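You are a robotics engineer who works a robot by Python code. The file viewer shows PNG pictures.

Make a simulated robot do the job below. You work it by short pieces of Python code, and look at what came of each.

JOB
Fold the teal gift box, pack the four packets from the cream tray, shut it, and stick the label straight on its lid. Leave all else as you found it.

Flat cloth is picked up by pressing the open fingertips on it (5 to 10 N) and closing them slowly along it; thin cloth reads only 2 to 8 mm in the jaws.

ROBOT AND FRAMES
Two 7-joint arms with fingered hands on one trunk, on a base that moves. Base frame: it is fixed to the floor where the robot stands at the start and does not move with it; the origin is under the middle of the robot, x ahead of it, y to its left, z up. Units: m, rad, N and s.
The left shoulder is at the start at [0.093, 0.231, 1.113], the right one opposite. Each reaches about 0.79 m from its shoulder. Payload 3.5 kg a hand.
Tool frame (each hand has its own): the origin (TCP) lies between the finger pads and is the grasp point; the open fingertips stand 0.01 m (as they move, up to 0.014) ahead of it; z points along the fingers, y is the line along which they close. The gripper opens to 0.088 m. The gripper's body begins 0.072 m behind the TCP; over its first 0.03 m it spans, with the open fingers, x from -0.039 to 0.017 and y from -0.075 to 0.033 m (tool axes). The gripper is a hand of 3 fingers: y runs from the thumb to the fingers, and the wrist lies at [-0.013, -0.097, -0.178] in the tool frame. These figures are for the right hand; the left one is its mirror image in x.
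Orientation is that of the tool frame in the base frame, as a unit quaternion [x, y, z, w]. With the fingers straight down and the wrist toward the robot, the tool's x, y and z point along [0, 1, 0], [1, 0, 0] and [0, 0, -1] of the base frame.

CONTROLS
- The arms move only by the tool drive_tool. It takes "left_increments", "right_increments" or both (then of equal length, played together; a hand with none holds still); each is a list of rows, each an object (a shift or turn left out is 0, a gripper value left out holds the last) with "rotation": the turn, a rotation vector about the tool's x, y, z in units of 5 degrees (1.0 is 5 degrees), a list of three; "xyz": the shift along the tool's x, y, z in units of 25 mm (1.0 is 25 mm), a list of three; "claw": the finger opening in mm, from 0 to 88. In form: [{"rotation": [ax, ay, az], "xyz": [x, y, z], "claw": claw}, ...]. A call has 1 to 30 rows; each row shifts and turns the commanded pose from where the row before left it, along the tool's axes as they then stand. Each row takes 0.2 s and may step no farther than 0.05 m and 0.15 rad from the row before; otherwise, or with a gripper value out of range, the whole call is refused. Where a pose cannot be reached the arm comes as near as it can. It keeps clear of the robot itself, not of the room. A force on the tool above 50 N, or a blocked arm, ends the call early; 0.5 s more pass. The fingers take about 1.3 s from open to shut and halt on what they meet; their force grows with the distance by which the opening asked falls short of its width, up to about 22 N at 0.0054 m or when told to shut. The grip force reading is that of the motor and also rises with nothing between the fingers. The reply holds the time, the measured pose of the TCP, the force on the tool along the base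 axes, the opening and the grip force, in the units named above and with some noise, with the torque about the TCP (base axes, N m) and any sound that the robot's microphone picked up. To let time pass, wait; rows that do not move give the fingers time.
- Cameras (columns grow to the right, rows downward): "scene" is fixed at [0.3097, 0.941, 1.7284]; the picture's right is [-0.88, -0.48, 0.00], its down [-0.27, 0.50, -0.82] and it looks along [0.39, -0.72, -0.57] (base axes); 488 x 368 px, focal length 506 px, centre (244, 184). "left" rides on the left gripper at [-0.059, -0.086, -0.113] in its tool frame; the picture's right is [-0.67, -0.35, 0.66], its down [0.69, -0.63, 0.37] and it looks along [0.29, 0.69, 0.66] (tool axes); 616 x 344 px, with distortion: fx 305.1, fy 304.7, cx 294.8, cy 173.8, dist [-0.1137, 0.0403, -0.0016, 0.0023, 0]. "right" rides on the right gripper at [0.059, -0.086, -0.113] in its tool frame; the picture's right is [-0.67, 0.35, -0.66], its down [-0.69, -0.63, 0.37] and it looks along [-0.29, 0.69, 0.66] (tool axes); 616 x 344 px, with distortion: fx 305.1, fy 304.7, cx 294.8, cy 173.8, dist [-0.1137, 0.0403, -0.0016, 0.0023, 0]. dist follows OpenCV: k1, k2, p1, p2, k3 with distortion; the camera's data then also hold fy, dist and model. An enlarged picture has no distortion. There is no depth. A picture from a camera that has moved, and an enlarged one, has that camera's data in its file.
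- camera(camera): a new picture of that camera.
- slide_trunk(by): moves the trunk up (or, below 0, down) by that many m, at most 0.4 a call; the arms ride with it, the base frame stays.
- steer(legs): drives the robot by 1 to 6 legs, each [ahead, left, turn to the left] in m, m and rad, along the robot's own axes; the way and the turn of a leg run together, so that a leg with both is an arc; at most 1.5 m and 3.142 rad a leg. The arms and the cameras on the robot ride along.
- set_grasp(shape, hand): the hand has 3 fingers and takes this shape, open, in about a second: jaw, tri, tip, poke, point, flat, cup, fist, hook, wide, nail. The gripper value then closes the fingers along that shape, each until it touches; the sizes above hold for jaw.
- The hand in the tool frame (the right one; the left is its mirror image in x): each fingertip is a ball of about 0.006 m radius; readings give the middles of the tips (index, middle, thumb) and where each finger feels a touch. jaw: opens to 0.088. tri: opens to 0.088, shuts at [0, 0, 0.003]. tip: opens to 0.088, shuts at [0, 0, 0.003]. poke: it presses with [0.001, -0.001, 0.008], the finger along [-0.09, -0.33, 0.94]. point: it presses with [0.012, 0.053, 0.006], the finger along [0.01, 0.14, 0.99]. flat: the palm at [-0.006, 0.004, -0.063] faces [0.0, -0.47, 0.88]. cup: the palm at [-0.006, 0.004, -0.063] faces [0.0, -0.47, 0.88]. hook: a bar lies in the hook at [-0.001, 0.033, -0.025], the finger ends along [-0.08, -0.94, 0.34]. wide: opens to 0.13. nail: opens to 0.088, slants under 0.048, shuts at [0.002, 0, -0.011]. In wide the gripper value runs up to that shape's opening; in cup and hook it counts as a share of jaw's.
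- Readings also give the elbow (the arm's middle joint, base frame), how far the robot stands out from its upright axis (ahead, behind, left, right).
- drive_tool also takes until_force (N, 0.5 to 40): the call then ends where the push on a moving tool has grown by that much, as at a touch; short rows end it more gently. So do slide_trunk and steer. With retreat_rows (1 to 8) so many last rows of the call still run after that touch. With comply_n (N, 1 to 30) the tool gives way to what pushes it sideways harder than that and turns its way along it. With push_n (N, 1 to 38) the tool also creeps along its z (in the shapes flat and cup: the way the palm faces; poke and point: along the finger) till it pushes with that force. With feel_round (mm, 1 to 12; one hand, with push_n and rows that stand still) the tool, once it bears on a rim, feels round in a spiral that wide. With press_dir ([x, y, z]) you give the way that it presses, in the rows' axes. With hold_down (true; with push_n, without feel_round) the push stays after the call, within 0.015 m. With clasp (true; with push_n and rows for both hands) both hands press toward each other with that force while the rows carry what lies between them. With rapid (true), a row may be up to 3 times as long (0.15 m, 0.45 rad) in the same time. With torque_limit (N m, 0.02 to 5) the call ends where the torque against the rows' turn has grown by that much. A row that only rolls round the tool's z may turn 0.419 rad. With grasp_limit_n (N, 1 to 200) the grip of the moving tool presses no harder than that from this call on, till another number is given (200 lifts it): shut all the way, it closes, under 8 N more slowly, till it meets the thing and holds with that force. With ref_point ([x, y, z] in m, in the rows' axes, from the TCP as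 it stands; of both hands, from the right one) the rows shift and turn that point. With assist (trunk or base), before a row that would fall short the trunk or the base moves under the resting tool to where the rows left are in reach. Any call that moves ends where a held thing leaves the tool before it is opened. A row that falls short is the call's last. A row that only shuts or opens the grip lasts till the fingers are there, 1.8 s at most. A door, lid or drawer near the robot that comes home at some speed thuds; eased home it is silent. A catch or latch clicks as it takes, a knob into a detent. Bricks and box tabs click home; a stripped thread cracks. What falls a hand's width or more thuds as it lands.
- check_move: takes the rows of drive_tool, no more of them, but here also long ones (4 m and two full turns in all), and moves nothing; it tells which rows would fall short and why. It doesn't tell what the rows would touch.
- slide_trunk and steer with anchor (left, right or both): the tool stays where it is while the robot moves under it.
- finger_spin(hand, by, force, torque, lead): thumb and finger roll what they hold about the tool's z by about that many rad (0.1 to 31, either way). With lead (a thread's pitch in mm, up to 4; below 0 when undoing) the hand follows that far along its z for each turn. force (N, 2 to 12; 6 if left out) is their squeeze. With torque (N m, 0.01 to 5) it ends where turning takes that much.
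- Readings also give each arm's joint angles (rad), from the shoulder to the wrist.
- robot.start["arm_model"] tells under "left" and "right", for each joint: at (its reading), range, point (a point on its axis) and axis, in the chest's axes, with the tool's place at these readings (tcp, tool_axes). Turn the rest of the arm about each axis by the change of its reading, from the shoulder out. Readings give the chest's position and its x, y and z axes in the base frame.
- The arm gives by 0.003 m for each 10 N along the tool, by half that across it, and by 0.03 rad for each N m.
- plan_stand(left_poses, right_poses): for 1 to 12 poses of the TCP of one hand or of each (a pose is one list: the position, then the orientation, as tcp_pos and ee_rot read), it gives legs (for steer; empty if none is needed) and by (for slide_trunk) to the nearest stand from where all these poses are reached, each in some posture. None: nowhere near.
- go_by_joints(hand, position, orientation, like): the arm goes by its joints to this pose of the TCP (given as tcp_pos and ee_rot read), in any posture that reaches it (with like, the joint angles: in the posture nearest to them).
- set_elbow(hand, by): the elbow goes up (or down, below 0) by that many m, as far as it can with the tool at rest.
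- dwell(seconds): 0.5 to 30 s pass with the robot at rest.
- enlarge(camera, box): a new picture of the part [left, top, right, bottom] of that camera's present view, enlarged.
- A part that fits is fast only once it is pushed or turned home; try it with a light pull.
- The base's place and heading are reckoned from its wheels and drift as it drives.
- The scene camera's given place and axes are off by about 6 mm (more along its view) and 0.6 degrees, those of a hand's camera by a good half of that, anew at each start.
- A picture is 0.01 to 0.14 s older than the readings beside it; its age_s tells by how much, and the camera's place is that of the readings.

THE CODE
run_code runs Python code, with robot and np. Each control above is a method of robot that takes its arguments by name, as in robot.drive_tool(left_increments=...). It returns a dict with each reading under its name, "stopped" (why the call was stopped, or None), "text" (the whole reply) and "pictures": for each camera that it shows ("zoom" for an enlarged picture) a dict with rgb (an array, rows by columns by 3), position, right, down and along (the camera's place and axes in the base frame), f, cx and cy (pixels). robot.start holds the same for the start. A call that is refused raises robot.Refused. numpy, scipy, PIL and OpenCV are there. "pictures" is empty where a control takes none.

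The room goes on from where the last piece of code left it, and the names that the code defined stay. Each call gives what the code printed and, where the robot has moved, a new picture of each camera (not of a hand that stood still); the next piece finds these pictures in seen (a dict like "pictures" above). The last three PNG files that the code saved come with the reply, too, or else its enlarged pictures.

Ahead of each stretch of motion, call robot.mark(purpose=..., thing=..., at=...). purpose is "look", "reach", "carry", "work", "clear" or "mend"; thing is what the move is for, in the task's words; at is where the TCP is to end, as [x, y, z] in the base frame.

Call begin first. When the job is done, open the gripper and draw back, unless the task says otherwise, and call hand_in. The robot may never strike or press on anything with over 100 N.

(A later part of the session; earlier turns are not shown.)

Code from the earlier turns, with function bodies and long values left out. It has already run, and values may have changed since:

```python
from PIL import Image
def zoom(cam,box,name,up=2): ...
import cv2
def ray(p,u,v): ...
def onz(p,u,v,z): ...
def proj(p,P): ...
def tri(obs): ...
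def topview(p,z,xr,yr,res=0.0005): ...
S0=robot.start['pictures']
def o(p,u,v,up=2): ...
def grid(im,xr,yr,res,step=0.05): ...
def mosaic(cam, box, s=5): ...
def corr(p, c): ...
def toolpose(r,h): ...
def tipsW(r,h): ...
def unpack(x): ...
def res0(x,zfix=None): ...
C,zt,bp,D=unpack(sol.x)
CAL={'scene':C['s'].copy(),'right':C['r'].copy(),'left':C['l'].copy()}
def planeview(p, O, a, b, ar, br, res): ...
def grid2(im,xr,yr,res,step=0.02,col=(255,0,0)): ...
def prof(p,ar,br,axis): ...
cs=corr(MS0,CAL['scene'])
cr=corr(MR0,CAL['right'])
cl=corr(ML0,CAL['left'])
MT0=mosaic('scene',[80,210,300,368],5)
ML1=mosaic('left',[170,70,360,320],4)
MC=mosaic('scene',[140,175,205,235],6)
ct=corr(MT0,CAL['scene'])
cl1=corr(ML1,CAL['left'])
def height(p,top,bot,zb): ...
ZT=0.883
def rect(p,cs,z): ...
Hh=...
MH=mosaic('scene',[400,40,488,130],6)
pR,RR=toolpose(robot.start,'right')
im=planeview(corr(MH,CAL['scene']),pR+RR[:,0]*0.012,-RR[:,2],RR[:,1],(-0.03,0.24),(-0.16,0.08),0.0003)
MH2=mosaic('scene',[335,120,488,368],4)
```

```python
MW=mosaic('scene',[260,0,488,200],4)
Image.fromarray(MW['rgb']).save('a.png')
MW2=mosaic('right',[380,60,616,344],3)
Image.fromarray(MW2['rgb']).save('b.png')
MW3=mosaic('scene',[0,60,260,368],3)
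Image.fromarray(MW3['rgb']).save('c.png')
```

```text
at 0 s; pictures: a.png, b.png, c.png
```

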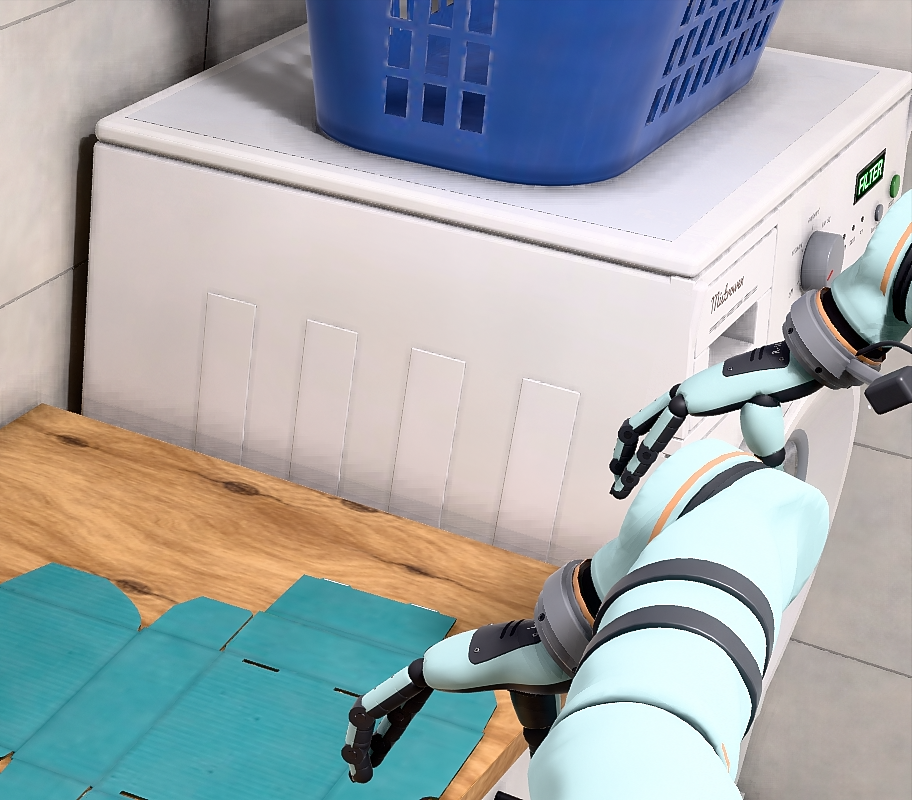

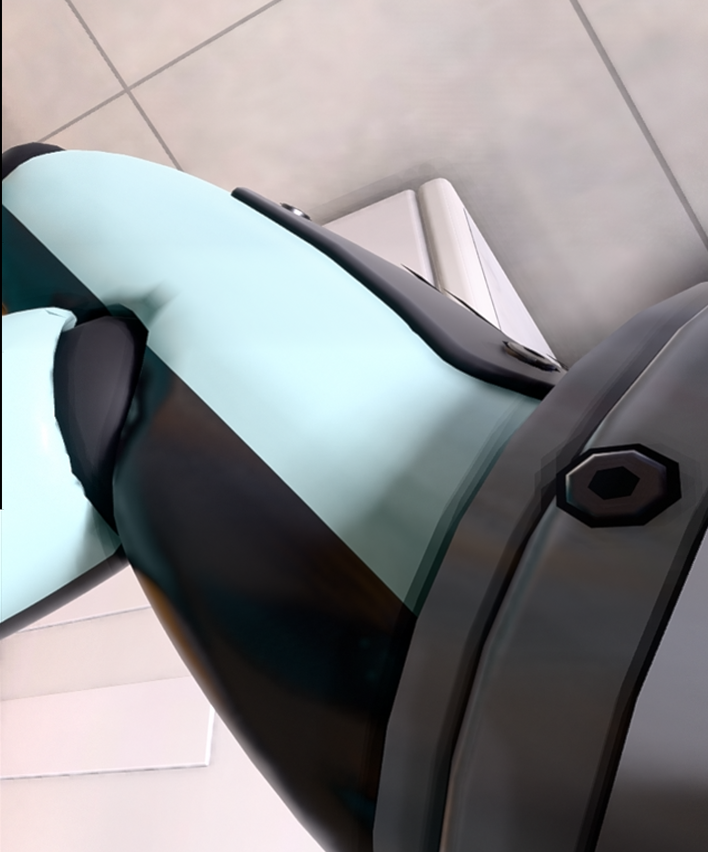

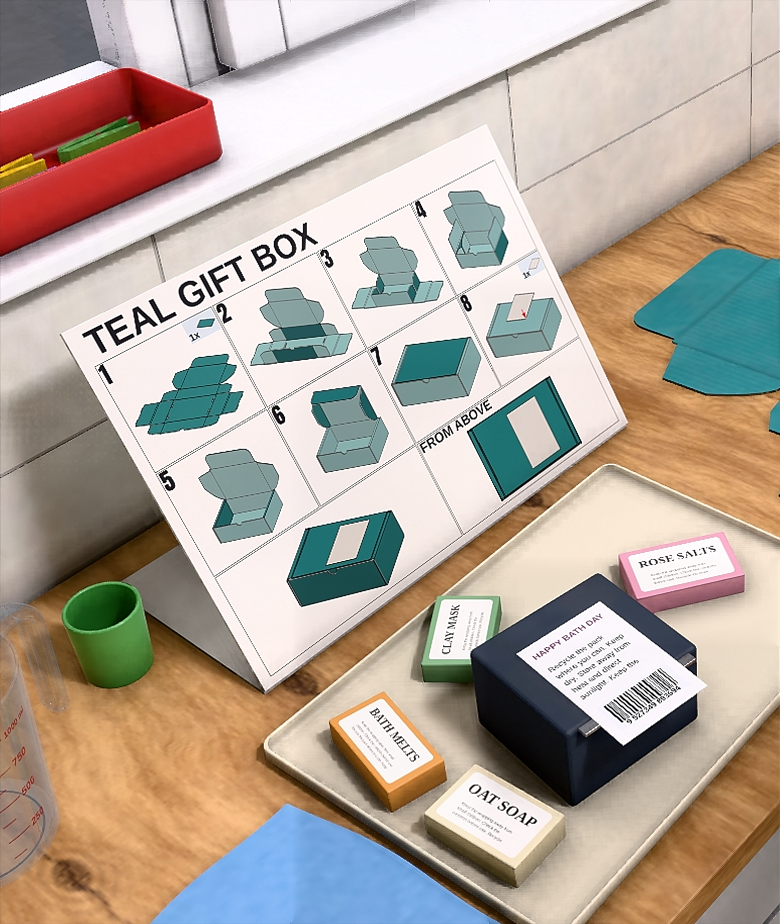

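```python
cw=corr(MW,CAL['scene']);cw2=corr(MW2,CAL['right']);cw3=corr(MW3,CAL['scene'])
X,e=tri([(cw,98,122),(cw2,445,180)]);print('dryer back left top',X,e)
print('front left top',onz(cw,694,265,X[2]),'basket',onz(cw,590,183,X[2]),onz(cw,322,135,X[2]))
print('counter back right',onz(cw,40,404,0.88),'right edge',onz(cw,555,567,0.88))
print('card bottom',onz(cw3,265,692,0.88),onz(cw3,627,430,0.88))
print('edge',onz(cs,1110,310,0.88),onz(cs,740,705,0.88))
lib=r'''
import numpy as np, cv2
from PIL import Image
from scipy.spatial.transform import Rotation as Rot, Slerp
from scipy.optimize import least_squares
def rv(v): 
    v=np.asarray(v,float);t=np.linalg.norm(v)
    if t<1e-12: return np.eye(3)
    k=v/t;K=np.array([[0,-k[2],k[1]],[k[2],0,-k[0]],[-k[1],k[0],0]])
    return np.eye(3)+np.sin(t)*K+(1-np.cos(t))*K@K
def Rz(d): return rv([0,0,np.radians(d)])
def Ry(d): return rv([0,np.radians(d),0])
def Rx(d): return rv([np.radians(d),0,0])
def logR(R): return Rot.from_matrix(R).as_rotvec()
AM=robot.start['arm_model']
def fk(h,q,chest=None):
    m=AM[h];R=np.eye(3);t=np.zeros(3);P=[];A=[]
    for i in range(7):
        p=np.array(m['point'][i]);a=np.array(m['axis'][i]);a=a/np.linalg.norm(a)
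        P.append(R@p+t);A.append(R@a)
        Ri=rv(a*(q[i]-m['at'][i]))
        t=R@(p-Ri@p)+t;R=R@Ri
    T=np.array(m['tool_axes']).T;U,_,V=np.linalg.svd(T);T=U@V
    p=R@np.array(m['tcp'])+t;Rt=R@T;P=np.array(P);A=np.array(A)
    if chest is not None:
        cp,cR=chest;p=cp+cR@p;Rt=cR@Rt;P=cp+P@cR.T;A=A@cR.T
    return p,Rt,P,A
def chest_of(r):
    U,_,V=np.linalg.svd(np.array(r['chest axes']).T)
    return np.array(r['chest position']),U@V
def ik(h,p,R,q0,chest,it=60,mid=0.02):
    q=np.array(q0,float);rg=np.array(AM[h]['range']);c=rg.mean(1);w=(rg[:,1]-rg[:,0])/2
    for k in range(it):
        pp,RR,P,A=fk(h,q,chest)
        e=np.r_[p-pp,0.2*logR(R@RR.T)]
        J=np.vstack([np.cross(A,pp-P).T,0.2*A.T])
        Ji=J.T@np.linalg.inv(J@J.T+1e-4*np.eye(6))
        dq=Ji@e+(np.eye(7)-Ji@J)@(-mid*((q-c)/w)**3*5)
        n=np.abs(dq).max()
        if n>0.3: dq*=0.3/n
        q=np.clip(q+dq,rg[:,0]+0.02,rg[:,1]-0.02)
        if np.linalg.norm(e)<2e-4 and k>3: break
    pp,RR,P,A=fk(h,q,chest)
    return q,np.linalg.norm(np.r_[p-pp,0.2*logR(R@RR.T)]),P
R0=np.array([[0,1,0],[1,0,0],[0,0,-1.]])
# ---- box model (mm), frame: u back, v left, w up, origin mid-plane of base
def mir(P,s): return [(a,b*s) for a,b in P]
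PAN={}
PAN['base']=(None,None,None,[(-71.6,-109),(-71.6,109),(71.6,109),(71.6,-109)])
PAN['F']=('base',(-71.6,0),(0,1),[(-71.6,-106),(-71.6,106),(-140,106),(-140,10),(-131,5),(-131,-5),(-140,-10),(-140,-106)])
PAN['B']=('base',(71.6,0),(0,-1),[(71.6,-106),(71.6,106),(140.2,106),(140.2,-106)])
PAN['lid']=('B',(140.2,0),(0,-1),[(140.2,-97.2),(140.2,97.2),(280,97.2),(280,-97.2)])
PAN['tuck']=('lid',(280,0),(0,-1),[(280,-94),(280,94),(322,92.5),(336,86),(342,72),(342,-72),(336,-86),(322,-92.5)])
for s,n in((1,'L'),(-1,'R')):
    PAN['eF'+n]=('F',(0,105.7*s),(s,0),mir([(-74.5,105.7),(-74.5,169),(-78.5,173),(-122,173),(-135,148),(-137.5,105.7)],s))
    PAN['eB'+n]=('B',(0,105.7*s),(s,0),mir([(74.8,105.7),(74.8,169),(79,173),(122,173),(135.5,148),(138,105.7)],s))
    PAN['o'+n]=('base',(0,109*s),(s,0),mir([(-72.5,109),(-73,177.4),(73,177.4),(72.5,109)],s))
    PAN['s'+n]=('o'+n,(0,177.4*s),(s,0),mir([(-69,177.4),(-69,184.2),(69,184.2),(69,177.4)],s))
    PAN['i'+n]=('s'+n,(0,184.2*s),(s,0),mir([(-69,184.2),(-66,250),(-51,250),(-50,253),(-26,253),(-24.5,250),(24.5,250),(26,253),(50,253),(51,250),(66,250),(69,184.2)],s))
    PAN['w'+n]=('lid',(0,97.2*s),(s,0),mir([(143,97.2),(146,110),(154,123),(165,134),(180,145),(203,157),(253,157),(273,97.2)],s))
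def panelT(ang):
    T={'base':(np.eye(3),np.zeros(3))}
    for k,(par,p,a,_) in PAN.items():
        if par is None: continue
        R,t=T[par];p=np.array([p[0],p[1],0.]);Ri=rv(np.array([a[0],a[1],0])*np.radians(ang.get(k,0)))
        T[k]=(R@Ri,R@(p-Ri@p)+t)
    return T
def B2W(P,bp): # mm box frame -> world ; bp=(x,y,yawdeg,z)
    return np.array([bp[0],bp[1],bp[3]])+np.asarray(P,float)@Rz(bp[2]).T/1000
def W2B(P,bp): return (np.asarray(P,float)-np.array([bp[0],bp[1],bp[3]]))@Rz(bp[2])*1000
def ppt(ang,k,u,v,w=0):
    R,t=panelT(ang)[k];return R@np.array([u,v,w],float)+t
def polys(ang,w=0):
    T=panelT(ang)
    return {k:np.array([[a,b,w] for a,b in PAN[k][3]])@T[k][0].T+T[k][1] for k in PAN}
'''
open('lib.py','w').write(lib);exec(lib)
ch=chest_of(robot.start)
for h in('left','right'):
    p,R,P,A=fk(h,robot.start[h+'_joint angles'],ch);print(h,p,robot.start[h+'_tcp_pos'],P[3],robot.start[h+'_elbow'],R.T@(P[5]-p),R.T@(P[4]-p),R.T@(P[6]-p))
BP=[bp[0],bp[1],np.degrees(bp[2]),zt-0.0008]
print(ppt({'F':90},'F',-140,0),ppt({'B':90},'B',140,0),ppt({'oL':90,'sL':90,'iL':90},'iL',0,253),ppt({'F':90,'eFR':90},'eFR',-100,-173))
```

```text
dryer back left top [ 1.0224 -0.7247  1.1484] [np.float64(0.000664918013988073), np.float64(0.0006649180139880303)]
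front left top [ 0.4835 -0.6269  1.1484] basket [ 0.5955 -0.7713  1.1484] [ 0.8328 -0.7833  1.1484]
counter back right [ 1.0533 -0.6872  0.88  ] right edge [ 0.537  -0.6072  0.88  ]
card bottom [0.99  0.395 0.88 ] [ 0.9198 -0.014   0.88  ]
edge [ 0.5017 -0.3586  0.88  ] [0.5622 0.0025 0.88  ]
left [0.4612 0.0482 1.1043] [0.4655, 0.0458, 1.1002] [0.3336 0.3451 1.2564] [0.3345, 0.3462, 1.2582] [ 0.0127 -0.0969 -0.1779] [ 0.2069 -0.1003 -0.1705] [ 0.0127 -0.0638 -0.134 ]
right [ 0.4123 -0.3434  1.1002] [0.4159, -0.3454, 1.0972] [ 0.0762 -0.5086  1.2284] [0.0774, -0.5087, 1.2275] [-0.0127 -0.0969 -0.1778] [-0.1296 -0.2506 -0.1564] [-0.0127 -0.0638 -0.1339]
[-71.6   0.   68.4] [71.6  0.  68.4] [  0.  102.2  -0.4] [  -4.3 -105.7   28.4]
at 0 s; pictures: none, as the robot has not moved
```

```python
xr=(-0.3,0.9);yr=(-0.9,0.6)
a=topview(corr(S0['scene'],CAL['scene']),0.0,xr,yr,0.002)
b=topview(corr(S0['left'],CAL['left']),0.0,xr,yr,0.002)
Image.fromarray(np.hstack([grid(a,xr,yr,0.002,0.1),grid(b,xr,yr,0.002,0.1)])).save('a.png')
for z in(0,0.25,0.5,0.9):
    print(z,proj(corr(S0['scene'],CAL['scene']),[[0.2,0,z],[0.25,0,z],[0.3,0,z],[0.25,-0.2,z],[0.3,-0.2,z],[0.15,0,z]]).round(0).tolist())
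zoom('scene',[390,270,488,368],'b.png')
def Q(R): return Rot.from_matrix(R).as_quat().tolist()
L=[[0.883,0.289,0.895]+Q(Rz(28)@R0),[0.864,0.405,0.895]+Q(Rz(66)@R0),[0.69,-0.24,0.9]+Q(Rz(-94)@R0)]
Rr=[[0.53,-0.26,0.89]+Q(Rz(-4)@R0),[0.85,-0.36,0.89]+Q(Rz(-4)@R0)]
print(robot.plan_stand(left_poses=L,right_poses=Rr))
```

```text
0 [[409.0, 488.0], [394.0, 480.0], [378.0, 473.0], [408.0, 428.0], [394.0, 422.0], [425.0, 496.0]]
0.25 [[425.0, 447.0], [408.0, 439.0], [391.0, 432.0], [422.0, 386.0], [407.0, 380.0], [443.0, 455.0]]
0.5 [[444.0, 398.0], [425.0, 390.0], [406.0, 382.0], [439.0, 336.0], [422.0, 330.0], [464.0, 406.0]]
0.9 [[486.0, 292.0], [462.0, 284.0], [439.0, 277.0], [474.0, 233.0], [454.0, 227.0], [510.0, 300.0]]
{'stopped': None, 'text': 'legs: [[0.3, 0.15, 0.0], [0.0, 0.0, -0.524]]\nby: -0.1', 'legs': [[0.3, 0.15, 0.0], [0.0, 0.0, -0.524]], 'by': -0.1, 'pictures': {}}
at 0 s; pictures: scene, a.png, b.png
```

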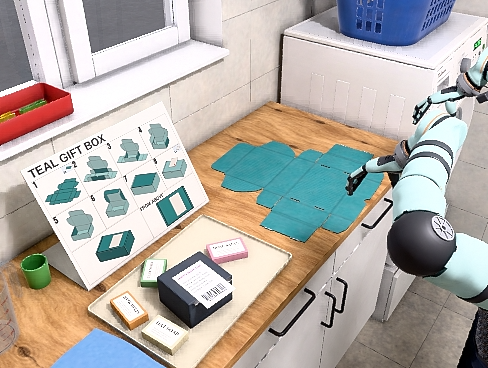

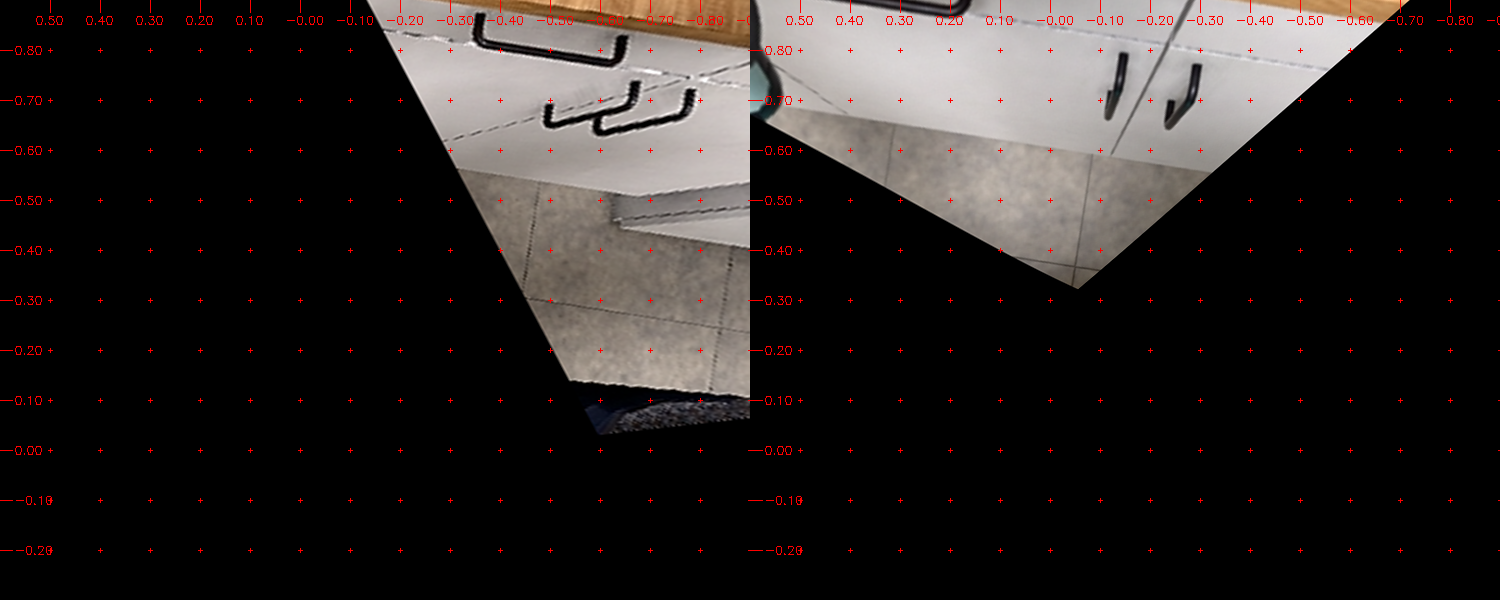

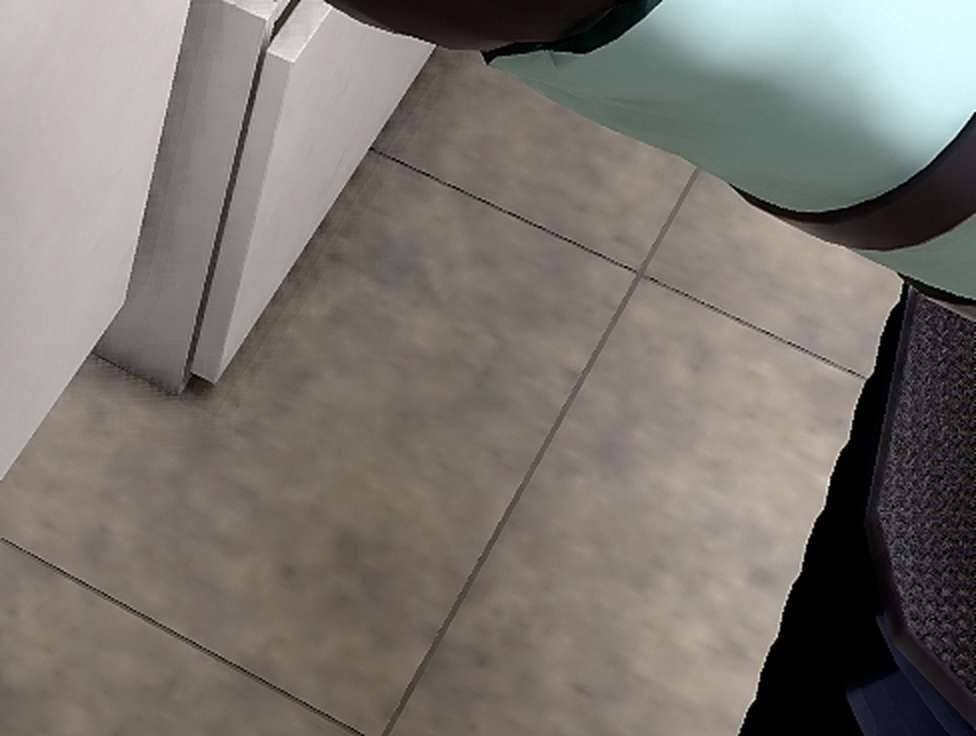

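```python
def chest_at(x,y,hd,dz):
    R=Rz(hd);return np.array([x,y,dz])+R@ch[0],R@ch[1]
def TB(u,v,w,yaw=0,pitch=0,roll=0,bp=None):
    bp=BP if bp is None else bp
    return B2W([u,v,w],bp),Rz(bp[2]+yaw)@R0@Rx(pitch)@Ry(roll)
tests={'left':[TB(30,60,10,-90),TB(0,220,10,0),TB(0,235,10,-90),TB(0,60,40,-90),TB(0,-60,10,-90),TB(-100,150,30,-45),TB(130,150,30,-90),TB(100,100,200,-90),(np.array([0.883,0.289,0.895]),Rz(28)@R0),(np.array([0.864,0.405,0.895]),Rz(-114)@R0),(np.array([0.864,0.405,0.895]),Rz(66)@R0),(np.array([0.759,0.421,0.895]),Rz(-95)@R0),(np.array([0.771,0.146,0.895]),Rz(-45)@R0),TB(30,-50,15,0)],
'right':[TB(-120,-50,10,0),TB(-20,-50,50,0),TB(325,-30,10,0),TB(120,-130,10,0),TB(100,-160,10,90),TB(0,-235,10,90),TB(-50,-235,10,45),TB(0,-60,40,90),TB(70,0,270,0),TB(0,-100,60,90)]}
for st in [(0.18,-0.08,-9,0.0),(0.18,-0.08,-9,0.08),(0.15,-0.16,-9,0.05)]:
    c=chest_at(*st);print(st)
    for h in tests:
        out=[]
        for p,R in tests[h]:
            q,e,P=ik(h,p,R,robot.start[h+'_joint angles'],c,120)
            print(' ',h[0],p.round(2),'err %.3f'%e,q.round(1),'elb',P[3].round(2))
```

```text
(0.18, -0.08, -9, 0.0)
  l [ 0.7  -0.18  0.89] err 0.000 [ 1.4  0.6 -0.9  1.5  1.9 -1.4 -0.1] elb [0.6  0.17 1.03]
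  l [ 0.68 -0.02  0.89] err 0.000 [ 1.6  1.1 -1.4  2.2  1.4 -1.7  2.2] elb [0.57 0.28 1.12]
  l [ 0.69 -0.    0.89] err 0.000 [ 1.1  1.1 -0.8  1.8  2.2 -1.3 -0.3] elb [0.54 0.32 1.04]
  l [ 0.67 -0.18  0.92] err 0.000 [ 1.4  0.7 -0.9  1.6  1.9 -1.4  0.1] elb [0.6  0.18 1.04]
  l [ 0.67 -0.3   0.89] err 0.000 [ 1.5  0.3 -1.   1.3  1.8 -1.3  0. ] elb [0.59 0.07 1.03]
  l [ 0.58 -0.08  0.91] err 0.000 [ 1.4  1.  -1.1  2.4  1.4 -1.5  1.5] elb [0.57 0.28 1.08]
  l [ 0.81 -0.1   0.91] err 0.000 [ 1.4  0.6 -0.8  1.   2.2 -1.6 -0.4] elb [0.6  0.17 1.05]
  l [ 0.78 -0.15  1.08] err 0.000 [ 1.7  0.6 -0.7  1.   2.3 -1.9 -0.1] elb [0.61 0.13 1.14]
  l [0.88 0.29 0.9 ] err 0.000 [ 1.4  1.3 -1.3  1.3  1.4 -1.3  1.5] elb [0.52 0.35 1.11]
  l [0.86 0.4  0.9 ] err 0.128 [ 1.4  1.1  0.5  0.1  1.1 -2.3 -1.7] elb [0.55 0.32 1.11]
  l [0.86 0.4  0.9 ] err 0.000 [ 1.5  1.3 -1.4  1.   1.6 -1.5  1.9] elb [0.53 0.34 1.12]
  l [0.76 0.42 0.9 ] err 0.011 [ 1.3  1.   1.   0.2  1.2 -2.7 -1.1] elb [0.54 0.33 1.09]
  l [0.77 0.15 0.9 ] err 0.000 [ 1.1  1.5 -1.   1.8  1.9 -0.9  0.2] elb [0.48 0.39 1.11]
  l [ 0.7  -0.29  0.9 ] err 0.000 [ 1.9  0.2 -1.4  1.3  1.5 -1.7  2.2] elb [0.59 0.01 1.12]
  r [ 0.55 -0.28  0.89] err 0.033 [ 1.4  1.2 -1.2  2.5  1.4 -1.9  2.2] elb [ 0.41 -0.57  1.09]
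  r [ 0.65 -0.29  0.93] err 0.000 [ 1.3  1.  -0.9  2.2  1.5 -1.9  1.9] elb [ 0.43 -0.55  1.06]
  r [ 0.99 -0.29  0.89] err 0.072 [ 1.7  0.4 -1.3  0.5  1.5 -0.9  0.7] elb [ 0.54 -0.35  1.07]
  r [ 0.78 -0.38  0.89] err 0.000 [ 1.2  0.9 -0.8  1.6  1.3 -1.5  1.2] elb [ 0.44 -0.53  1.03]
  r [ 0.76 -0.41  0.89] err 0.000 [ 1.4  0.8 -0.8  0.8  2.5 -1.9 -0.8] elb [ 0.48 -0.5   1.05]
  r [ 0.65 -0.47  0.89] err 0.000 [ 1.2  1.3 -1.   1.4  2.7 -1.7 -0.9] elb [ 0.37 -0.6   1.08]
  r [ 0.6  -0.47  0.89] err 0.000 [ 1.1  1.7 -1.   2.   2.2 -0.8 -0.3] elb [ 0.27 -0.62  1.14]
  r [ 0.67 -0.3   0.92] err 0.000 [ 1.3  1.  -0.9  1.6  2.4 -1.5 -0.4] elb [ 0.43 -0.55  1.06]
  r [ 0.74 -0.24  1.15] err 0.000 [ 1.9  0.8 -0.8  1.5  1.9 -2.2  1.7] elb [ 0.5  -0.45  1.19]
  r [ 0.66 -0.34  0.94] err 0.000 [ 1.3  1.1 -0.8  1.6  2.5 -1.6 -0.5] elb [ 0.42 -0.57  1.07]
(0.18, -0.08, -9, 0.08)
  l [ 0.7  -0.18  0.89] err 0.000 [ 1.3  0.6 -1.   1.4  1.8 -1.2 -0.2] elb [0.59 0.17 1.07]
  l [ 0.68 -0.02  0.89] err 0.000 [ 1.4  1.  -1.4  2.1  1.1 -1.6  2.2] elb [0.58 0.28 1.15]
  l [ 0.69 -0.    0.89] err 0.000 [ 1.1  1.1 -1.   1.8  2.  -1.2 -0.4] elb [0.53 0.32 1.09]
  l [ 0.67 -0.18  0.92] err 0.000 [ 1.3  0.6 -1.   1.6  1.8 -1.2 -0. ] elb [0.59 0.18 1.08]
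  l [ 0.67 -0.3   0.89] err 0.000 [ 1.4  0.3 -1.1  1.2  1.7 -1.2 -0.1] elb [0.58 0.07 1.08]
  l [ 0.58 -0.08  0.91] err 0.000 [ 1.3  1.  -1.3  2.4  1.1 -1.4  1.5] elb [0.57 0.28 1.11]
  l [ 0.81 -0.1   0.91] err 0.000 [ 1.3  0.6 -0.9  1.   2.1 -1.5 -0.6] elb [0.6  0.17 1.09]
  l [ 0.78 -0.15  1.08] err 0.000 [ 1.6  0.6 -0.8  1.1  2.2 -1.7 -0.1] elb [0.61 0.15 1.17]
  l [0.88 0.29 0.9 ] err 0.000 [ 1.3  1.3 -1.3  1.3  1.3 -1.1  1.5] elb [0.53 0.34 1.16]
  l [0.86 0.4  0.9 ] err 0.124 [ 1.1  0.9  0.6  0.4  1.2 -2.4 -1.6] elb [0.54 0.31 1.11]
  l [0.86 0.4  0.9 ] err 0.000 [ 1.3  1.2 -1.5  1.   1.5 -1.3  1.9] elb [0.54 0.33 1.16]
  l [0.76 0.42 0.9 ] err 0.029 [ 1.1  1.   0.8  0.1  1.2 -2.3 -1.4] elb [0.53 0.33 1.13]
  l [0.77 0.15 0.9 ] err 0.000 [ 1.   1.4 -1.1  1.7  1.8 -0.7  0.1] elb [0.49 0.38 1.16]
  l [ 0.7  -0.29  0.9 ] err 0.000 [ 1.7  0.1 -1.5  1.2  1.3 -1.6  2.2] elb [0.58 0.01 1.14]
  r [ 0.55 -0.28  0.89] err 0.000 [ 1.   1.  -1.1  2.5  1.1 -1.9  2.1] elb [ 0.38 -0.57  1.06]
  r [ 0.65 -0.29  0.93] err 0.000 [ 1.1  1.  -1.   2.2  1.2 -1.8  1.8] elb [ 0.42 -0.55  1.09]
  r [ 0.99 -0.29  0.89] err 0.077 [ 1.6  0.3 -1.7  0.5  1.6 -0.6  0.8] elb [ 0.53 -0.36  1.13]
  r [ 0.78 -0.38  0.89] err 0.000 [ 1.1  0.9 -0.9  1.5  1.1 -1.3  1.2] elb [ 0.43 -0.53  1.07]
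  r [ 0.76 -0.41  0.89] err 0.000 [ 1.3  0.7 -0.8  0.7  2.4 -1.8 -1. ] elb [ 0.48 -0.49  1.1 ]
  r [ 0.65 -0.47  0.89] err 0.000 [ 1.1  1.2 -1.   1.3  2.6 -1.5 -1.1] elb [ 0.38 -0.59  1.13]
  r [ 0.6  -0.47  0.89] err 0.000 [ 1.   1.6 -1.1  1.9  2.  -0.6 -0.4] elb [ 0.29 -0.63  1.19]
  r [ 0.67 -0.3   0.92] err 0.000 [ 1.2  1.  -1.   1.6  2.2 -1.4 -0.6] elb [ 0.43 -0.55  1.1 ]
  r [ 0.74 -0.24  1.15] err 0.000 [ 1.7  0.8 -0.9  1.7  1.8 -2.   1.7] elb [ 0.5  -0.47  1.22]
  r [ 0.66 -0.34  0.94] err 0.000 [ 1.2  1.1 -0.9  1.6  2.3 -1.4 -0.6] elb [ 0.41 -0.57  1.12]
(0.15, -0.16, -9, 0.05)
  l [ 0.7  -0.18  0.89] err 0.000 [ 1.3  0.8 -0.9  1.5  2.  -1.3 -0.3] elb [0.55 0.15 1.06]
  l [ 0.68 -0.02  0.89] err 0.000 [ 1.3  1.3 -1.3  2.2  1.2 -1.4  1.9] elb [0.5  0.26 1.14]
  l [ 0.69 -0.    0.89] err 0.000 [ 1.   1.2 -0.8  1.7  2.3 -1.3 -0.6] elb [0.48 0.27 1.09]
  l [ 0.67 -0.18  0.92] err 0.000 [ 1.3  0.8 -0.9  1.6  2.  -1.3 -0.2] elb [0.55 0.16 1.07]
  l [ 0.67 -0.3   0.89] err 0.000 [ 1.4  0.5 -1.   1.4  1.8 -1.3 -0.1] elb [0.57 0.06 1.05]
  l [ 0.58 -0.08  0.91] err 0.000 [ 1.2  1.3 -1.1  2.4  1.2 -1.2  1.1] elb [0.48 0.28 1.12]
  l [ 0.81 -0.1   0.91] err 0.000 [ 1.4  0.7 -0.8  0.9  2.2 -1.6 -0.7] elb [0.57 0.12 1.08]
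  l [ 0.78 -0.15  1.08] err 0.000 [ 1.6  0.7 -0.7  1.   2.4 -1.9 -0.2] elb [0.58 0.11 1.16]
  l [0.88 0.29 0.9 ] err 0.000 [ 1.3  1.2 -1.2  0.9  1.5 -1.   1.1] elb [0.51 0.25 1.13]
  l [0.86 0.4  0.9 ] err 0.152 [ 1.3  1.1 -1.   0.2  2.7 -2.3 -1.6] elb [0.53 0.22 1.13]
  l [0.86 0.4  0.9 ] err 0.011 [ 1.4  0.9 -0.7  0.1  0.9 -1.2  1.2] elb [0.56 0.18 1.12]
  l [0.76 0.42 0.9 ] err 0.092 [ 1.1  1.2  0.7  0.1  1.2 -2.2 -1.6] elb [0.48 0.28 1.12]
  l [0.77 0.15 0.9 ] err 0.000 [ 1.   1.5 -1.   1.5  2.1 -0.9 -0.3] elb [0.45 0.31 1.14]
  l [ 0.7  -0.29  0.9 ] err 0.000 [ 1.7  0.4 -1.5  1.5  1.4 -1.7  2.2] elb [0.58 0.01 1.13]
  r [ 0.55 -0.28  0.89] err 0.000 [ 1.3  0.8 -1.2  2.3  1.3 -2.1  2.3] elb [ 0.44 -0.57  1.05]
  r [ 0.65 -0.29  0.93] err 0.000 [ 1.3  0.7 -1.1  2.   1.3 -1.9  2. ] elb [ 0.45 -0.56  1.07]
  r [ 0.99 -0.29  0.89] err 0.129 [ 1.6  0.  -1.3  0.1  1.5 -0.8  0.6] elb [ 0.49 -0.34  1.08]
  r [ 0.78 -0.38  0.89] err 0.000 [ 1.3  0.7 -0.9  1.4  1.1 -1.5  1.3] elb [ 0.45 -0.55  1.05]
  r [ 0.76 -0.41  0.89] err 0.000 [ 1.4  0.6 -0.8  0.7  2.3 -1.8 -0.9] elb [ 0.48 -0.52  1.08]
  r [ 0.65 -0.47  0.89] err 0.000 [ 1.2  1.1 -0.9  1.4  2.4 -1.5 -0.8] elb [ 0.38 -0.64  1.09]
  r [ 0.6  -0.47  0.89] err 0.000 [ 1.   1.4 -1.   2.   1.7 -0.9  0.1] elb [ 0.3  -0.69  1.13]
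  r [ 0.67 -0.3   0.92] err 0.000 [ 1.3  0.8 -0.9  1.5  2.1 -1.5 -0.4] elb [ 0.45 -0.57  1.07]
  r [ 0.74 -0.24  1.15] err 0.000 [ 1.9  0.5 -0.9  1.4  1.7 -2.1  1.7] elb [ 0.5  -0.47  1.21]
  r [ 0.66 -0.34  0.94] err 0.000 [ 1.3  0.9 -0.9  1.5  2.2 -1.5 -0.4] elb [ 0.43 -0.6   1.08]
at 0 s; pictures: none, as the robot has not moved
```

```python
DRY=np.array([0.4835,-0.627,1.148])
def dryer_dist(P):
    d=(np.atleast_2d(P)-DRY)@Rz(-9.5)
    e=np.stack([np.maximum(-d[:,0],0),np.maximum(d[:,1],0),np.maximum(d[:,2],0)],1)
    return np.linalg.norm(e,axis=1)
def armpts(P):
    return np.vstack([np.linspace(P[1],P[3],6),np.linspace(P[3],P[5],8)])
for st in [(0.20,0.02,-15,0.06),(0.20,-0.02,-12,0.06),(0.19,0.04,-20,0.06)]:
    c=chest_at(*st);print(st)
    for h in tests:
        for p,R in tests[h]:
            q,e,P=ik(h,p,R,robot.start[h+'_joint angles'],c,120)
            print(' ',h[0],p.round(2),'err %.3f'%e,q.round(1),'elb',P[3].round(2),'dry %.2f'%dryer_dist(armpts(P)).min() if h=='right' else '')
```

```text
(0.2, 0.02, -15, 0.06)
  l [ 0.7  -0.18  0.89] err 0.000 [ 1.4  0.5 -1.1  1.4  1.7 -1.2 -0. ] elb [0.63 0.19 1.06] 
  l [ 0.68 -0.02  0.89] err 0.000 [ 1.6  0.8 -1.6  2.1  1.3 -1.8  2.5] elb [0.65 0.27 1.15] 
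  l [ 0.69 -0.    0.89] err 0.000 [ 1.1  1.  -1.   1.9  1.8 -1.1 -0.1] elb [0.61 0.36 1.08] 
  l [ 0.67 -0.18  0.92] err 0.000 [ 1.4  0.5 -1.   1.5  1.7 -1.2  0.2] elb [0.64 0.2  1.07] 
  l [ 0.67 -0.3   0.89] err 0.000 [ 1.5  0.1 -1.1  0.9  1.7 -1.1 -0. ] elb [0.6  0.07 1.07] 
  l [ 0.58 -0.08  0.91] err 0.000 [ 1.5  0.8 -1.4  2.3  1.2 -1.6  1.8] elb [0.65 0.26 1.11] 
  l [ 0.81 -0.1   0.91] err 0.000 [ 1.4  0.6 -0.9  1.1  2.  -1.4 -0.4] elb [0.64 0.21 1.08] 
  l [ 0.78 -0.15  1.08] err 0.000 [ 1.7  0.5 -0.8  1.1  2.1 -1.7 -0. ] elb [0.65 0.18 1.16] 
  l [0.88 0.29 0.9 ] err 0.000 [ 1.3  1.4 -1.4  1.6  1.3 -1.3  1.9] elb [0.58 0.42 1.17] 
  l [0.86 0.4  0.9 ] err 0.044 [ 1.3  1.   0.7  0.1  1.2 -2.4 -1.5] elb [0.62 0.36 1.12] 
  l [0.86 0.4  0.9 ] err 0.000 [ 1.4  1.4 -1.6  1.4  1.6 -1.5  2.4] elb [0.57 0.43 1.18] 
  l [0.76 0.42 0.9 ] err 0.000 [ 0.6  1.5 -0.6  1.1  2.8 -1.7 -1.2] elb [0.5  0.49 1.13] 
  l [0.77 0.15 0.9 ] err 0.000 [ 1.1  1.4 -1.1  2.   1.4 -0.8  0.6] elb [0.55 0.45 1.15] 
  l [ 0.7  -0.29  0.9 ] err 0.000 [ 1.8 -0.1 -1.5  0.8  1.4 -1.6  2.1] elb [0.56 0.01 1.13] 
  r [ 0.55 -0.28  0.89] err 0.000 [ 0.9  1.3 -1.   2.5  1.1 -1.5  1.7] elb [ 0.29 -0.52  1.1 ] dry 0.22
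  r [ 0.65 -0.29  0.93] err 0.000 [ 1.1  1.1 -0.9  2.1  1.3 -1.5  1.5] elb [ 0.35 -0.5   1.09] dry 0.18
  r [ 0.99 -0.29  0.89] err 0.101 [ 1.6  0.4 -1.4  0.4  1.7 -0.7  0.5] elb [ 0.52 -0.3   1.1 ] dry 0.33
  r [ 0.78 -0.38  0.89] err 0.000 [ 1.1  0.9 -0.8  1.4  1.3 -1.2  0.8] elb [ 0.41 -0.46  1.06] dry 0.18
  r [ 0.76 -0.41  0.89] err 0.018 [ 1.5  0.5  0.5  0.1  1.1 -2.1 -1.3] elb [ 0.49 -0.37  1.13] dry 0.17
  r [ 0.65 -0.47  0.89] err 0.000 [ 1.2  1.1 -1.   0.9  2.7 -1.9 -1.1] elb [ 0.39 -0.48  1.11] dry 0.08
  r [ 0.6  -0.47  0.89] err 0.000 [ 1.   1.5 -1.1  1.6  2.4 -0.9 -0.7] elb [ 0.27 -0.53  1.16] dry 0.09
  r [ 0.67 -0.3   0.92] err 0.000 [ 1.2  1.  -0.9  1.5  2.4 -1.6 -0.7] elb [ 0.4  -0.48  1.1 ] dry 0.17
  r [ 0.74 -0.24  1.15] err 0.000 [ 1.7  0.9 -0.8  1.6  1.8 -2.   1.5] elb [ 0.46 -0.43  1.19] dry 0.21
  r [ 0.66 -0.34  0.94] err 0.000 [ 1.2  1.1 -0.9  1.4  2.5 -1.7 -0.8] elb [ 0.39 -0.49  1.12] dry 0.16
(0.2, -0.02, -12, 0.06)
  l [ 0.7  -0.18  0.89] err 0.000 [ 1.3  0.5 -1.   1.4  1.8 -1.2 -0. ] elb [0.63 0.18 1.06] 
  l [ 0.68 -0.02  0.89] err 0.000 [ 1.6  0.9 -1.5  2.2  1.3 -1.8  2.4] elb [0.63 0.27 1.15] 
  l [ 0.69 -0.    0.89] err 0.000 [ 1.1  1.1 -1.   1.9  1.9 -1.1 -0.2] elb [0.58 0.35 1.08] 
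  l [ 0.67 -0.18  0.92] err 0.000 [ 1.4  0.6 -1.   1.6  1.7 -1.2  0.1] elb [0.63 0.2  1.07] 
  l [ 0.67 -0.3   0.89] err 0.000 [ 1.5  0.2 -1.1  1.1  1.7 -1.2 -0. ] elb [0.6  0.07 1.07] 
  l [ 0.58 -0.08  0.91] err 0.000 [ 1.4  0.8 -1.3  2.4  1.2 -1.6  1.7] elb [0.63 0.27 1.11] 
  l [ 0.81 -0.1   0.91] err 0.000 [ 1.4  0.6 -0.9  1.1  2.  -1.4 -0.4] elb [0.63 0.2  1.08] 
  l [ 0.78 -0.15  1.08] err 0.000 [ 1.6  0.6 -0.8  1.2  2.2 -1.7 -0. ] elb [0.64 0.17 1.16] 
  l [0.88 0.29 0.9 ] err 0.000 [ 1.3  1.4 -1.3  1.5  1.3 -1.3  1.8] elb [0.56 0.4  1.16] 
  l [0.86 0.4  0.9 ] err 0.065 [ 1.1  0.9  0.8  0.4  1.3 -2.6 -1.3] elb [0.59 0.33 1.08] 
  l [0.86 0.4  0.9 ] err 0.000 [ 1.4  1.4 -1.5  1.3  1.5 -1.5  2.2] elb [0.56 0.4  1.18] 
  l [0.76 0.42 0.9 ] err 0.000 [ 0.8  1.4 -0.7  0.9  2.8 -1.9 -1.2] elb [0.51 0.44 1.12] 
  l [0.77 0.15 0.9 ] err 0.000 [ 1.1  1.5 -1.1  1.9  1.5 -0.8  0.4] elb [0.53 0.43 1.15] 
  l [ 0.7  -0.29  0.9 ] err 0.000 [ 1.8  0.  -1.5  1.1  1.4 -1.7  2.2] elb [0.58 0.01 1.13] 
  r [ 0.55 -0.28  0.89] err 0.016 [ 0.7  1.1 -0.8  2.5  1.1 -1.8  1.8] elb [ 0.32 -0.54  1.04] dry 0.19
  r [ 0.65 -0.29  0.93] err 0.000 [ 1.1  1.1 -0.9  2.2  1.3 -1.6  1.7] elb [ 0.38 -0.53  1.09] dry 0.14
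  r [ 0.99 -0.29  0.89] err 0.078 [ 1.6  0.4 -1.5  0.5  1.6 -0.8  0.6] elb [ 0.53 -0.32  1.1 ] dry 0.31
  r [ 0.78 -0.38  0.89] err 0.000 [ 1.1  0.9 -0.8  1.5  1.2 -1.3  1. ] elb [ 0.42 -0.5   1.06] dry 0.15
  r [ 0.76 -0.41  0.89] err 0.000 [ 1.4  0.7 -0.8  0.6  2.5 -1.9 -1. ] elb [ 0.49 -0.44  1.09] dry 0.17
  r [ 0.65 -0.47  0.89] err 0.000 [ 1.2  1.2 -1.   1.2  2.7 -1.7 -1.1] elb [ 0.38 -0.54  1.12] dry 0.08
  r [ 0.6  -0.47  0.89] err 0.000 [ 1.   1.6 -1.1  1.8  2.3 -0.8 -0.6] elb [ 0.27 -0.57  1.18] dry 0.08
  r [ 0.67 -0.3   0.92] err 0.000 [ 1.2  1.1 -0.9  1.6  2.4 -1.5 -0.6] elb [ 0.41 -0.51  1.1 ] dry 0.13
  r [ 0.74 -0.24  1.15] err 0.000 [ 1.7  0.9 -0.8  1.7  1.8 -2.   1.6] elb [ 0.48 -0.45  1.2 ] dry 0.18
  r [ 0.66 -0.34  0.94] err 0.000 [ 1.2  1.1 -0.9  1.5  2.5 -1.5 -0.7] elb [ 0.4  -0.53  1.12] dry 0.12
(0.19, 0.04, -20, 0.06)
  l [ 0.7  -0.18  0.89] err 0.000 [ 1.4  0.5 -1.   1.4  1.7 -1.2  0. ] elb [0.64 0.19 1.06] 
  l [ 0.68 -0.02  0.89] err 0.000 [ 1.6  0.9 -1.6  2.1  1.4 -1.8  2.6] elb [0.66 0.26 1.16] 
  l [ 0.69 -0.    0.89] err 0.000 [ 1.1  1.1 -1.   1.9  1.8 -1.1 -0.1] elb [0.62 0.36 1.09] 
  l [ 0.67 -0.18  0.92] err 0.000 [ 1.4  0.6 -1.   1.5  1.7 -1.2  0.2] elb [0.65 0.2  1.08] 
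  l [ 0.67 -0.3   0.89] err 0.000 [ 1.5  0.2 -1.   0.9  1.7 -1.1 -0. ] elb [0.6  0.07 1.08] 
  l [ 0.58 -0.08  0.91] err 0.000 [ 1.5  0.8 -1.4  2.3  1.2 -1.6  1.9] elb [0.66 0.25 1.12] 
  l [ 0.81 -0.1   0.91] err 0.000 [ 1.3  0.6 -0.9  1.1  2.  -1.3 -0.3] elb [0.65 0.22 1.08] 
  l [ 0.78 -0.15  1.08] err 0.000 [ 1.6  0.6 -0.8  1.1  2.1 -1.6  0. ] elb [0.66 0.18 1.16] 
  l [0.88 0.29 0.9 ] err 0.000 [ 1.3  1.5 -1.4  1.6  1.3 -1.3  2. ] elb [0.59 0.43 1.18] 
  l [0.86 0.4  0.9 ] err 0.034 [ 1.2  1.   0.8  0.1  1.2 -2.4 -1.5] elb [0.62 0.37 1.12] 
  l [0.86 0.4  0.9 ] err 0.000 [ 1.4  1.5 -1.6  1.5  1.6 -1.5  2.4] elb [0.58 0.43 1.2 ] 
  l [0.76 0.42 0.9 ] err 0.000 [ 0.3  1.6 -0.4  1.2  2.8 -1.7 -1.2] elb [0.5  0.5  1.14] 
  l [0.77 0.15 0.9 ] err 0.000 [ 1.1  1.5 -1.1  2.   1.4 -0.8  0.7] elb [0.56 0.45 1.16] 
  l [ 0.7  -0.29  0.9 ] err 0.000 [ 1.8 -0.  -1.5  0.8  1.4 -1.6  2.1] elb [0.56 0.01 1.13] 
  r [ 0.55 -0.28  0.89] err 0.000 [ 0.9  1.2 -1.   2.3  1.1 -1.4  1.5] elb [ 0.26 -0.5   1.09] dry 0.25
  r [ 0.65 -0.29  0.93] err 0.000 [ 1.1  1.  -0.9  2.   1.3 -1.5  1.3] elb [ 0.33 -0.47  1.08] dry 0.22
  r [ 0.99 -0.29  0.89] err 0.150 [ 1.5  0.3 -1.5  0.4  1.7 -0.7  0.5] elb [ 0.48 -0.29  1.09] dry 0.34
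  r [ 0.78 -0.38  0.89] err 0.000 [ 1.2  0.7 -0.8  1.2  1.3 -1.2  0.7] elb [ 0.4  -0.42  1.06] dry 0.22
  r [ 0.76 -0.41  0.89] err 0.048 [ 1.6  0.5  0.2  0.1  1.3 -2.  -1.3] elb [ 0.46 -0.36  1.14] dry 0.17
  r [ 0.65 -0.47  0.89] err 0.002 [ 1.4  0.6  0.3  0.2  1.5 -2.4 -1.2] elb [ 0.43 -0.4   1.11] dry 0.08
  r [ 0.6  -0.47  0.89] err 0.000 [ 1.   1.3 -0.9  1.4  2.3 -1.1 -0.6] elb [ 0.26 -0.51  1.12] dry 0.09
  r [ 0.67 -0.3   0.92] err 0.000 [ 1.3  0.8 -0.9  1.2  2.4 -1.7 -0.8] elb [ 0.39 -0.44  1.09] dry 0.20
  r [ 0.74 -0.24  1.15] err 0.000 [ 1.7  0.7 -0.7  1.5  1.7 -2.   1.3] elb [ 0.44 -0.4   1.19] dry 0.24
  r [ 0.66 -0.34  0.94] err 0.000 [ 1.3  0.9 -0.9  1.1  2.5 -1.8 -0.8] elb [ 0.38 -0.45  1.11] dry 0.18
at 0 s; pictures: none, as the robot has not moved
```

```python
robot.mark(purpose='reach',thing='teal gift box',at=[0.66,-0.07,1.10])
r=robot.steer(legs=[[0.2,0.0,-0.21]],until_force=15)
print(r['text'])
if r['stopped'] is None:
    r=robot.slide_trunk(by=0.06,anchor='both')
    print(r['text'])
ST=r
```

```text
time: 4.3
left_tcp_pos: [0.6594, -0.0671, 1.1025]
left_ee_rot: [0.775, 0.632, -0.001, -0.002]
left_wrist_force: [0.1, -0.3, 0.0]
left_torque: [0.0, -0.02, 0.03]
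left_width: 0.0878
left_grip_force: 0.1
left_shape: jaw
left_fingertips: [[-0.0051, 0.049, 0.0025], [0.0084, 0.0492, 0.0032], [0.0003, -0.0493, 0.0013]]
left_joint angles: [2.155, 0.965, -1.264, 2.016, 2.098, -1.939, 2.164]
left_elbow: [0.5898, 0.2498, 1.2569]
right_tcp_pos: [0.5322, -0.4415, 1.0967]
right_ee_rot: [0.775, 0.632, 0.001, -0.002]
right_wrist_force: [0.6, -0.1, 0.1]
right_torque: [-0.02, -0.02, -0.01]
right_width: 0.0876
right_grip_force: 0.0
right_shape: jaw
right_fingertips: [[0.0051, 0.0496, 0.0016], [-0.009, 0.05, 0.0034], [0.0, -0.0505, 0.0014]]
right_joint angles: [1.241, 2.1, -0.592, 2.227, 2.189, -1.384, 1.105]
right_elbow: [0.1665, -0.5337, 1.2273]
trunk travel left (down, up): [-0.175, 0.28]
robot x, y, heading: [0.1954, -0.0174, -0.202]
stands out: [0.529, 0.258, 0.399, 0.587]
chest position: [0.2274, -0.0278, 1.0937]
chest axes: [[0.9583, -0.1956, -0.2083], [0.2003, 0.9797, 0.0012], [0.2038, -0.0429, 0.9781]]
time: 6.0
left_tcp_pos: [0.6593, -0.0671, 1.1021]
left_ee_rot: [0.775, 0.632, -0.001, -0.003]
left_wrist_force: [-0.2, -0.4, 0.6]
left_torque: [-0.01, 0.01, 0.0]
left_width: 0.0878
left_grip_force: 0.1
left_shape: jaw
left_fingertips: [[-0.0051, 0.049, 0.0025], [0.0084, 0.0492, 0.0032], [0.0003, -0.0493, 0.0013]]
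left_joint angles: [1.93, 0.906, -1.316, 2.035, 1.871, -1.834, 2.152]
left_elbow: [0.5878, 0.2511, 1.2845]
right_tcp_pos: [0.5335, -0.4412, 1.0967]
right_ee_rot: [0.775, 0.632, 0.001, -0.002]
right_wrist_force: [0.7, 0.1, -0.6]
right_torque: [0.01, 0.0, 0.01]
right_width: 0.0876
right_grip_force: 0.1
right_shape: jaw
right_fingertips: [[0.0051, 0.0496, 0.0016], [-0.009, 0.05, 0.0034], [0.0, -0.0505, 0.0014]]
right_joint angles: [1.051, 1.984, -0.684, 2.272, 1.902, -1.229, 1.159]
right_elbow: [0.1652, -0.5442, 1.2755]
trunk travel left (down, up): [-0.235, 0.22]
robot x, y, heading: [0.1952, -0.0173, -0.2]
stands out: [0.53, 0.258, 0.401, 0.595]
chest position: [0.2047, -0.0223, 1.1578]
chest axes: [[0.9714, -0.1983, -0.1308], [0.2002, 0.9798, 0.0011], [0.1279, -0.0272, 0.9914]]
at 6 s; pictures: scene, right, left
```

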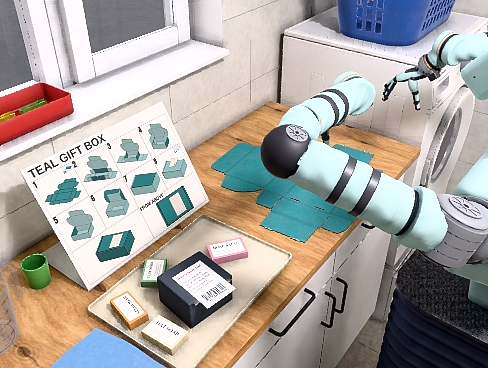

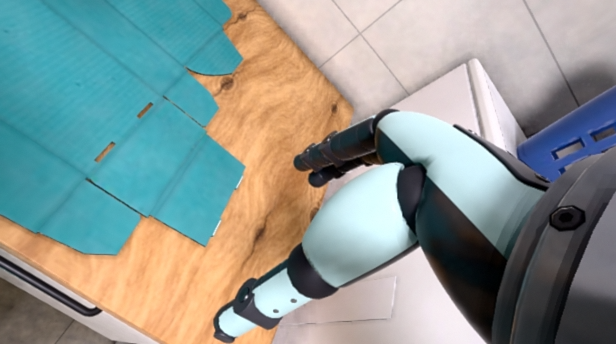

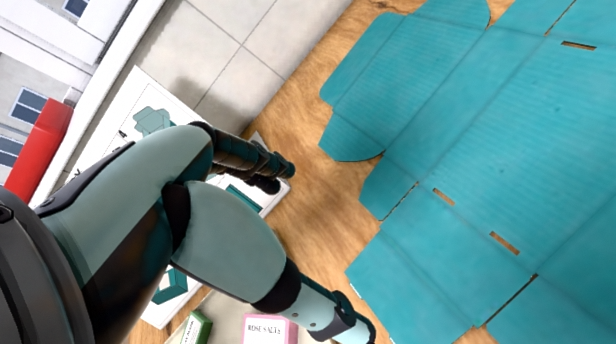

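```python
robot.mark(purpose='reach',thing='teal gift box front wall',at=[0.53,-0.30,0.89])
r=robot.set_grasp(shape='nail',hand='right');print(r['text']);ST=r
MR2=mosaic('right',[0,0,330,270],4)
ML2=mosaic('left',[300,0,616,344],3)
Image.fromarray(MR2['rgb']).save('a.png');Image.fromarray(ML2['rgb']).save('b.png')
MH3=mosaic('scene',[370,40,452,120],6)
Image.fromarray(MH3['rgb']).resize((984,960),Image.LANCZOS).save('c.png')
```

```text
time: 6.9
left_tcp_pos: [0.6594, -0.067, 1.1027]
left_ee_rot: [0.775, 0.632, -0.001, -0.002]
left_wrist_force: [-0.2, 0.4, 0.5]
left_torque: [0.0, 0.02, -0.02]
left_width: 0.0878
left_grip_force: 0.3
left_shape: jaw
left_fingertips: [[-0.0051, 0.049, 0.0025], [0.0084, 0.0492, 0.0032], [0.0003, -0.0493, 0.0013]]
left_joint angles: [1.932, 0.908, -1.314, 2.035, 1.873, -1.834, 2.152]
left_elbow: [0.5834, 0.252, 1.2838]
right_tcp_pos: [0.532, -0.4395, 1.0958]
right_ee_rot: [0.775, 0.632, 0.001, -0.002]
right_wrist_force: [0.4, 1.0, -0.3]
right_torque: [0.0, 0.04, -0.03]
right_width: 0.0859
right_grip_force: 0.1
right_shape: nail
right_fingertips: [[0.0, 0.0479, 0.0018], [-0.0071, -0.0038, -0.0358], [0.0, -0.0505, 0.0014]]
right_joint angles: [1.052, 1.986, -0.684, 2.272, 1.902, -1.229, 1.159]
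right_elbow: [0.1652, -0.5442, 1.2755]
trunk travel left (down, up): [-0.235, 0.22]
robot x, y, heading: [0.1953, -0.0173, -0.2]
stands out: [0.53, 0.258, 0.401, 0.595]
chest position: [0.2047, -0.0223, 1.1577]
chest axes: [[0.9714, -0.1983, -0.1308], [0.2002, 0.9798, 0.0011], [0.128, -0.0272, 0.9914]]
at 7 s; pictures: scene, a.png, b.png, c.png
```

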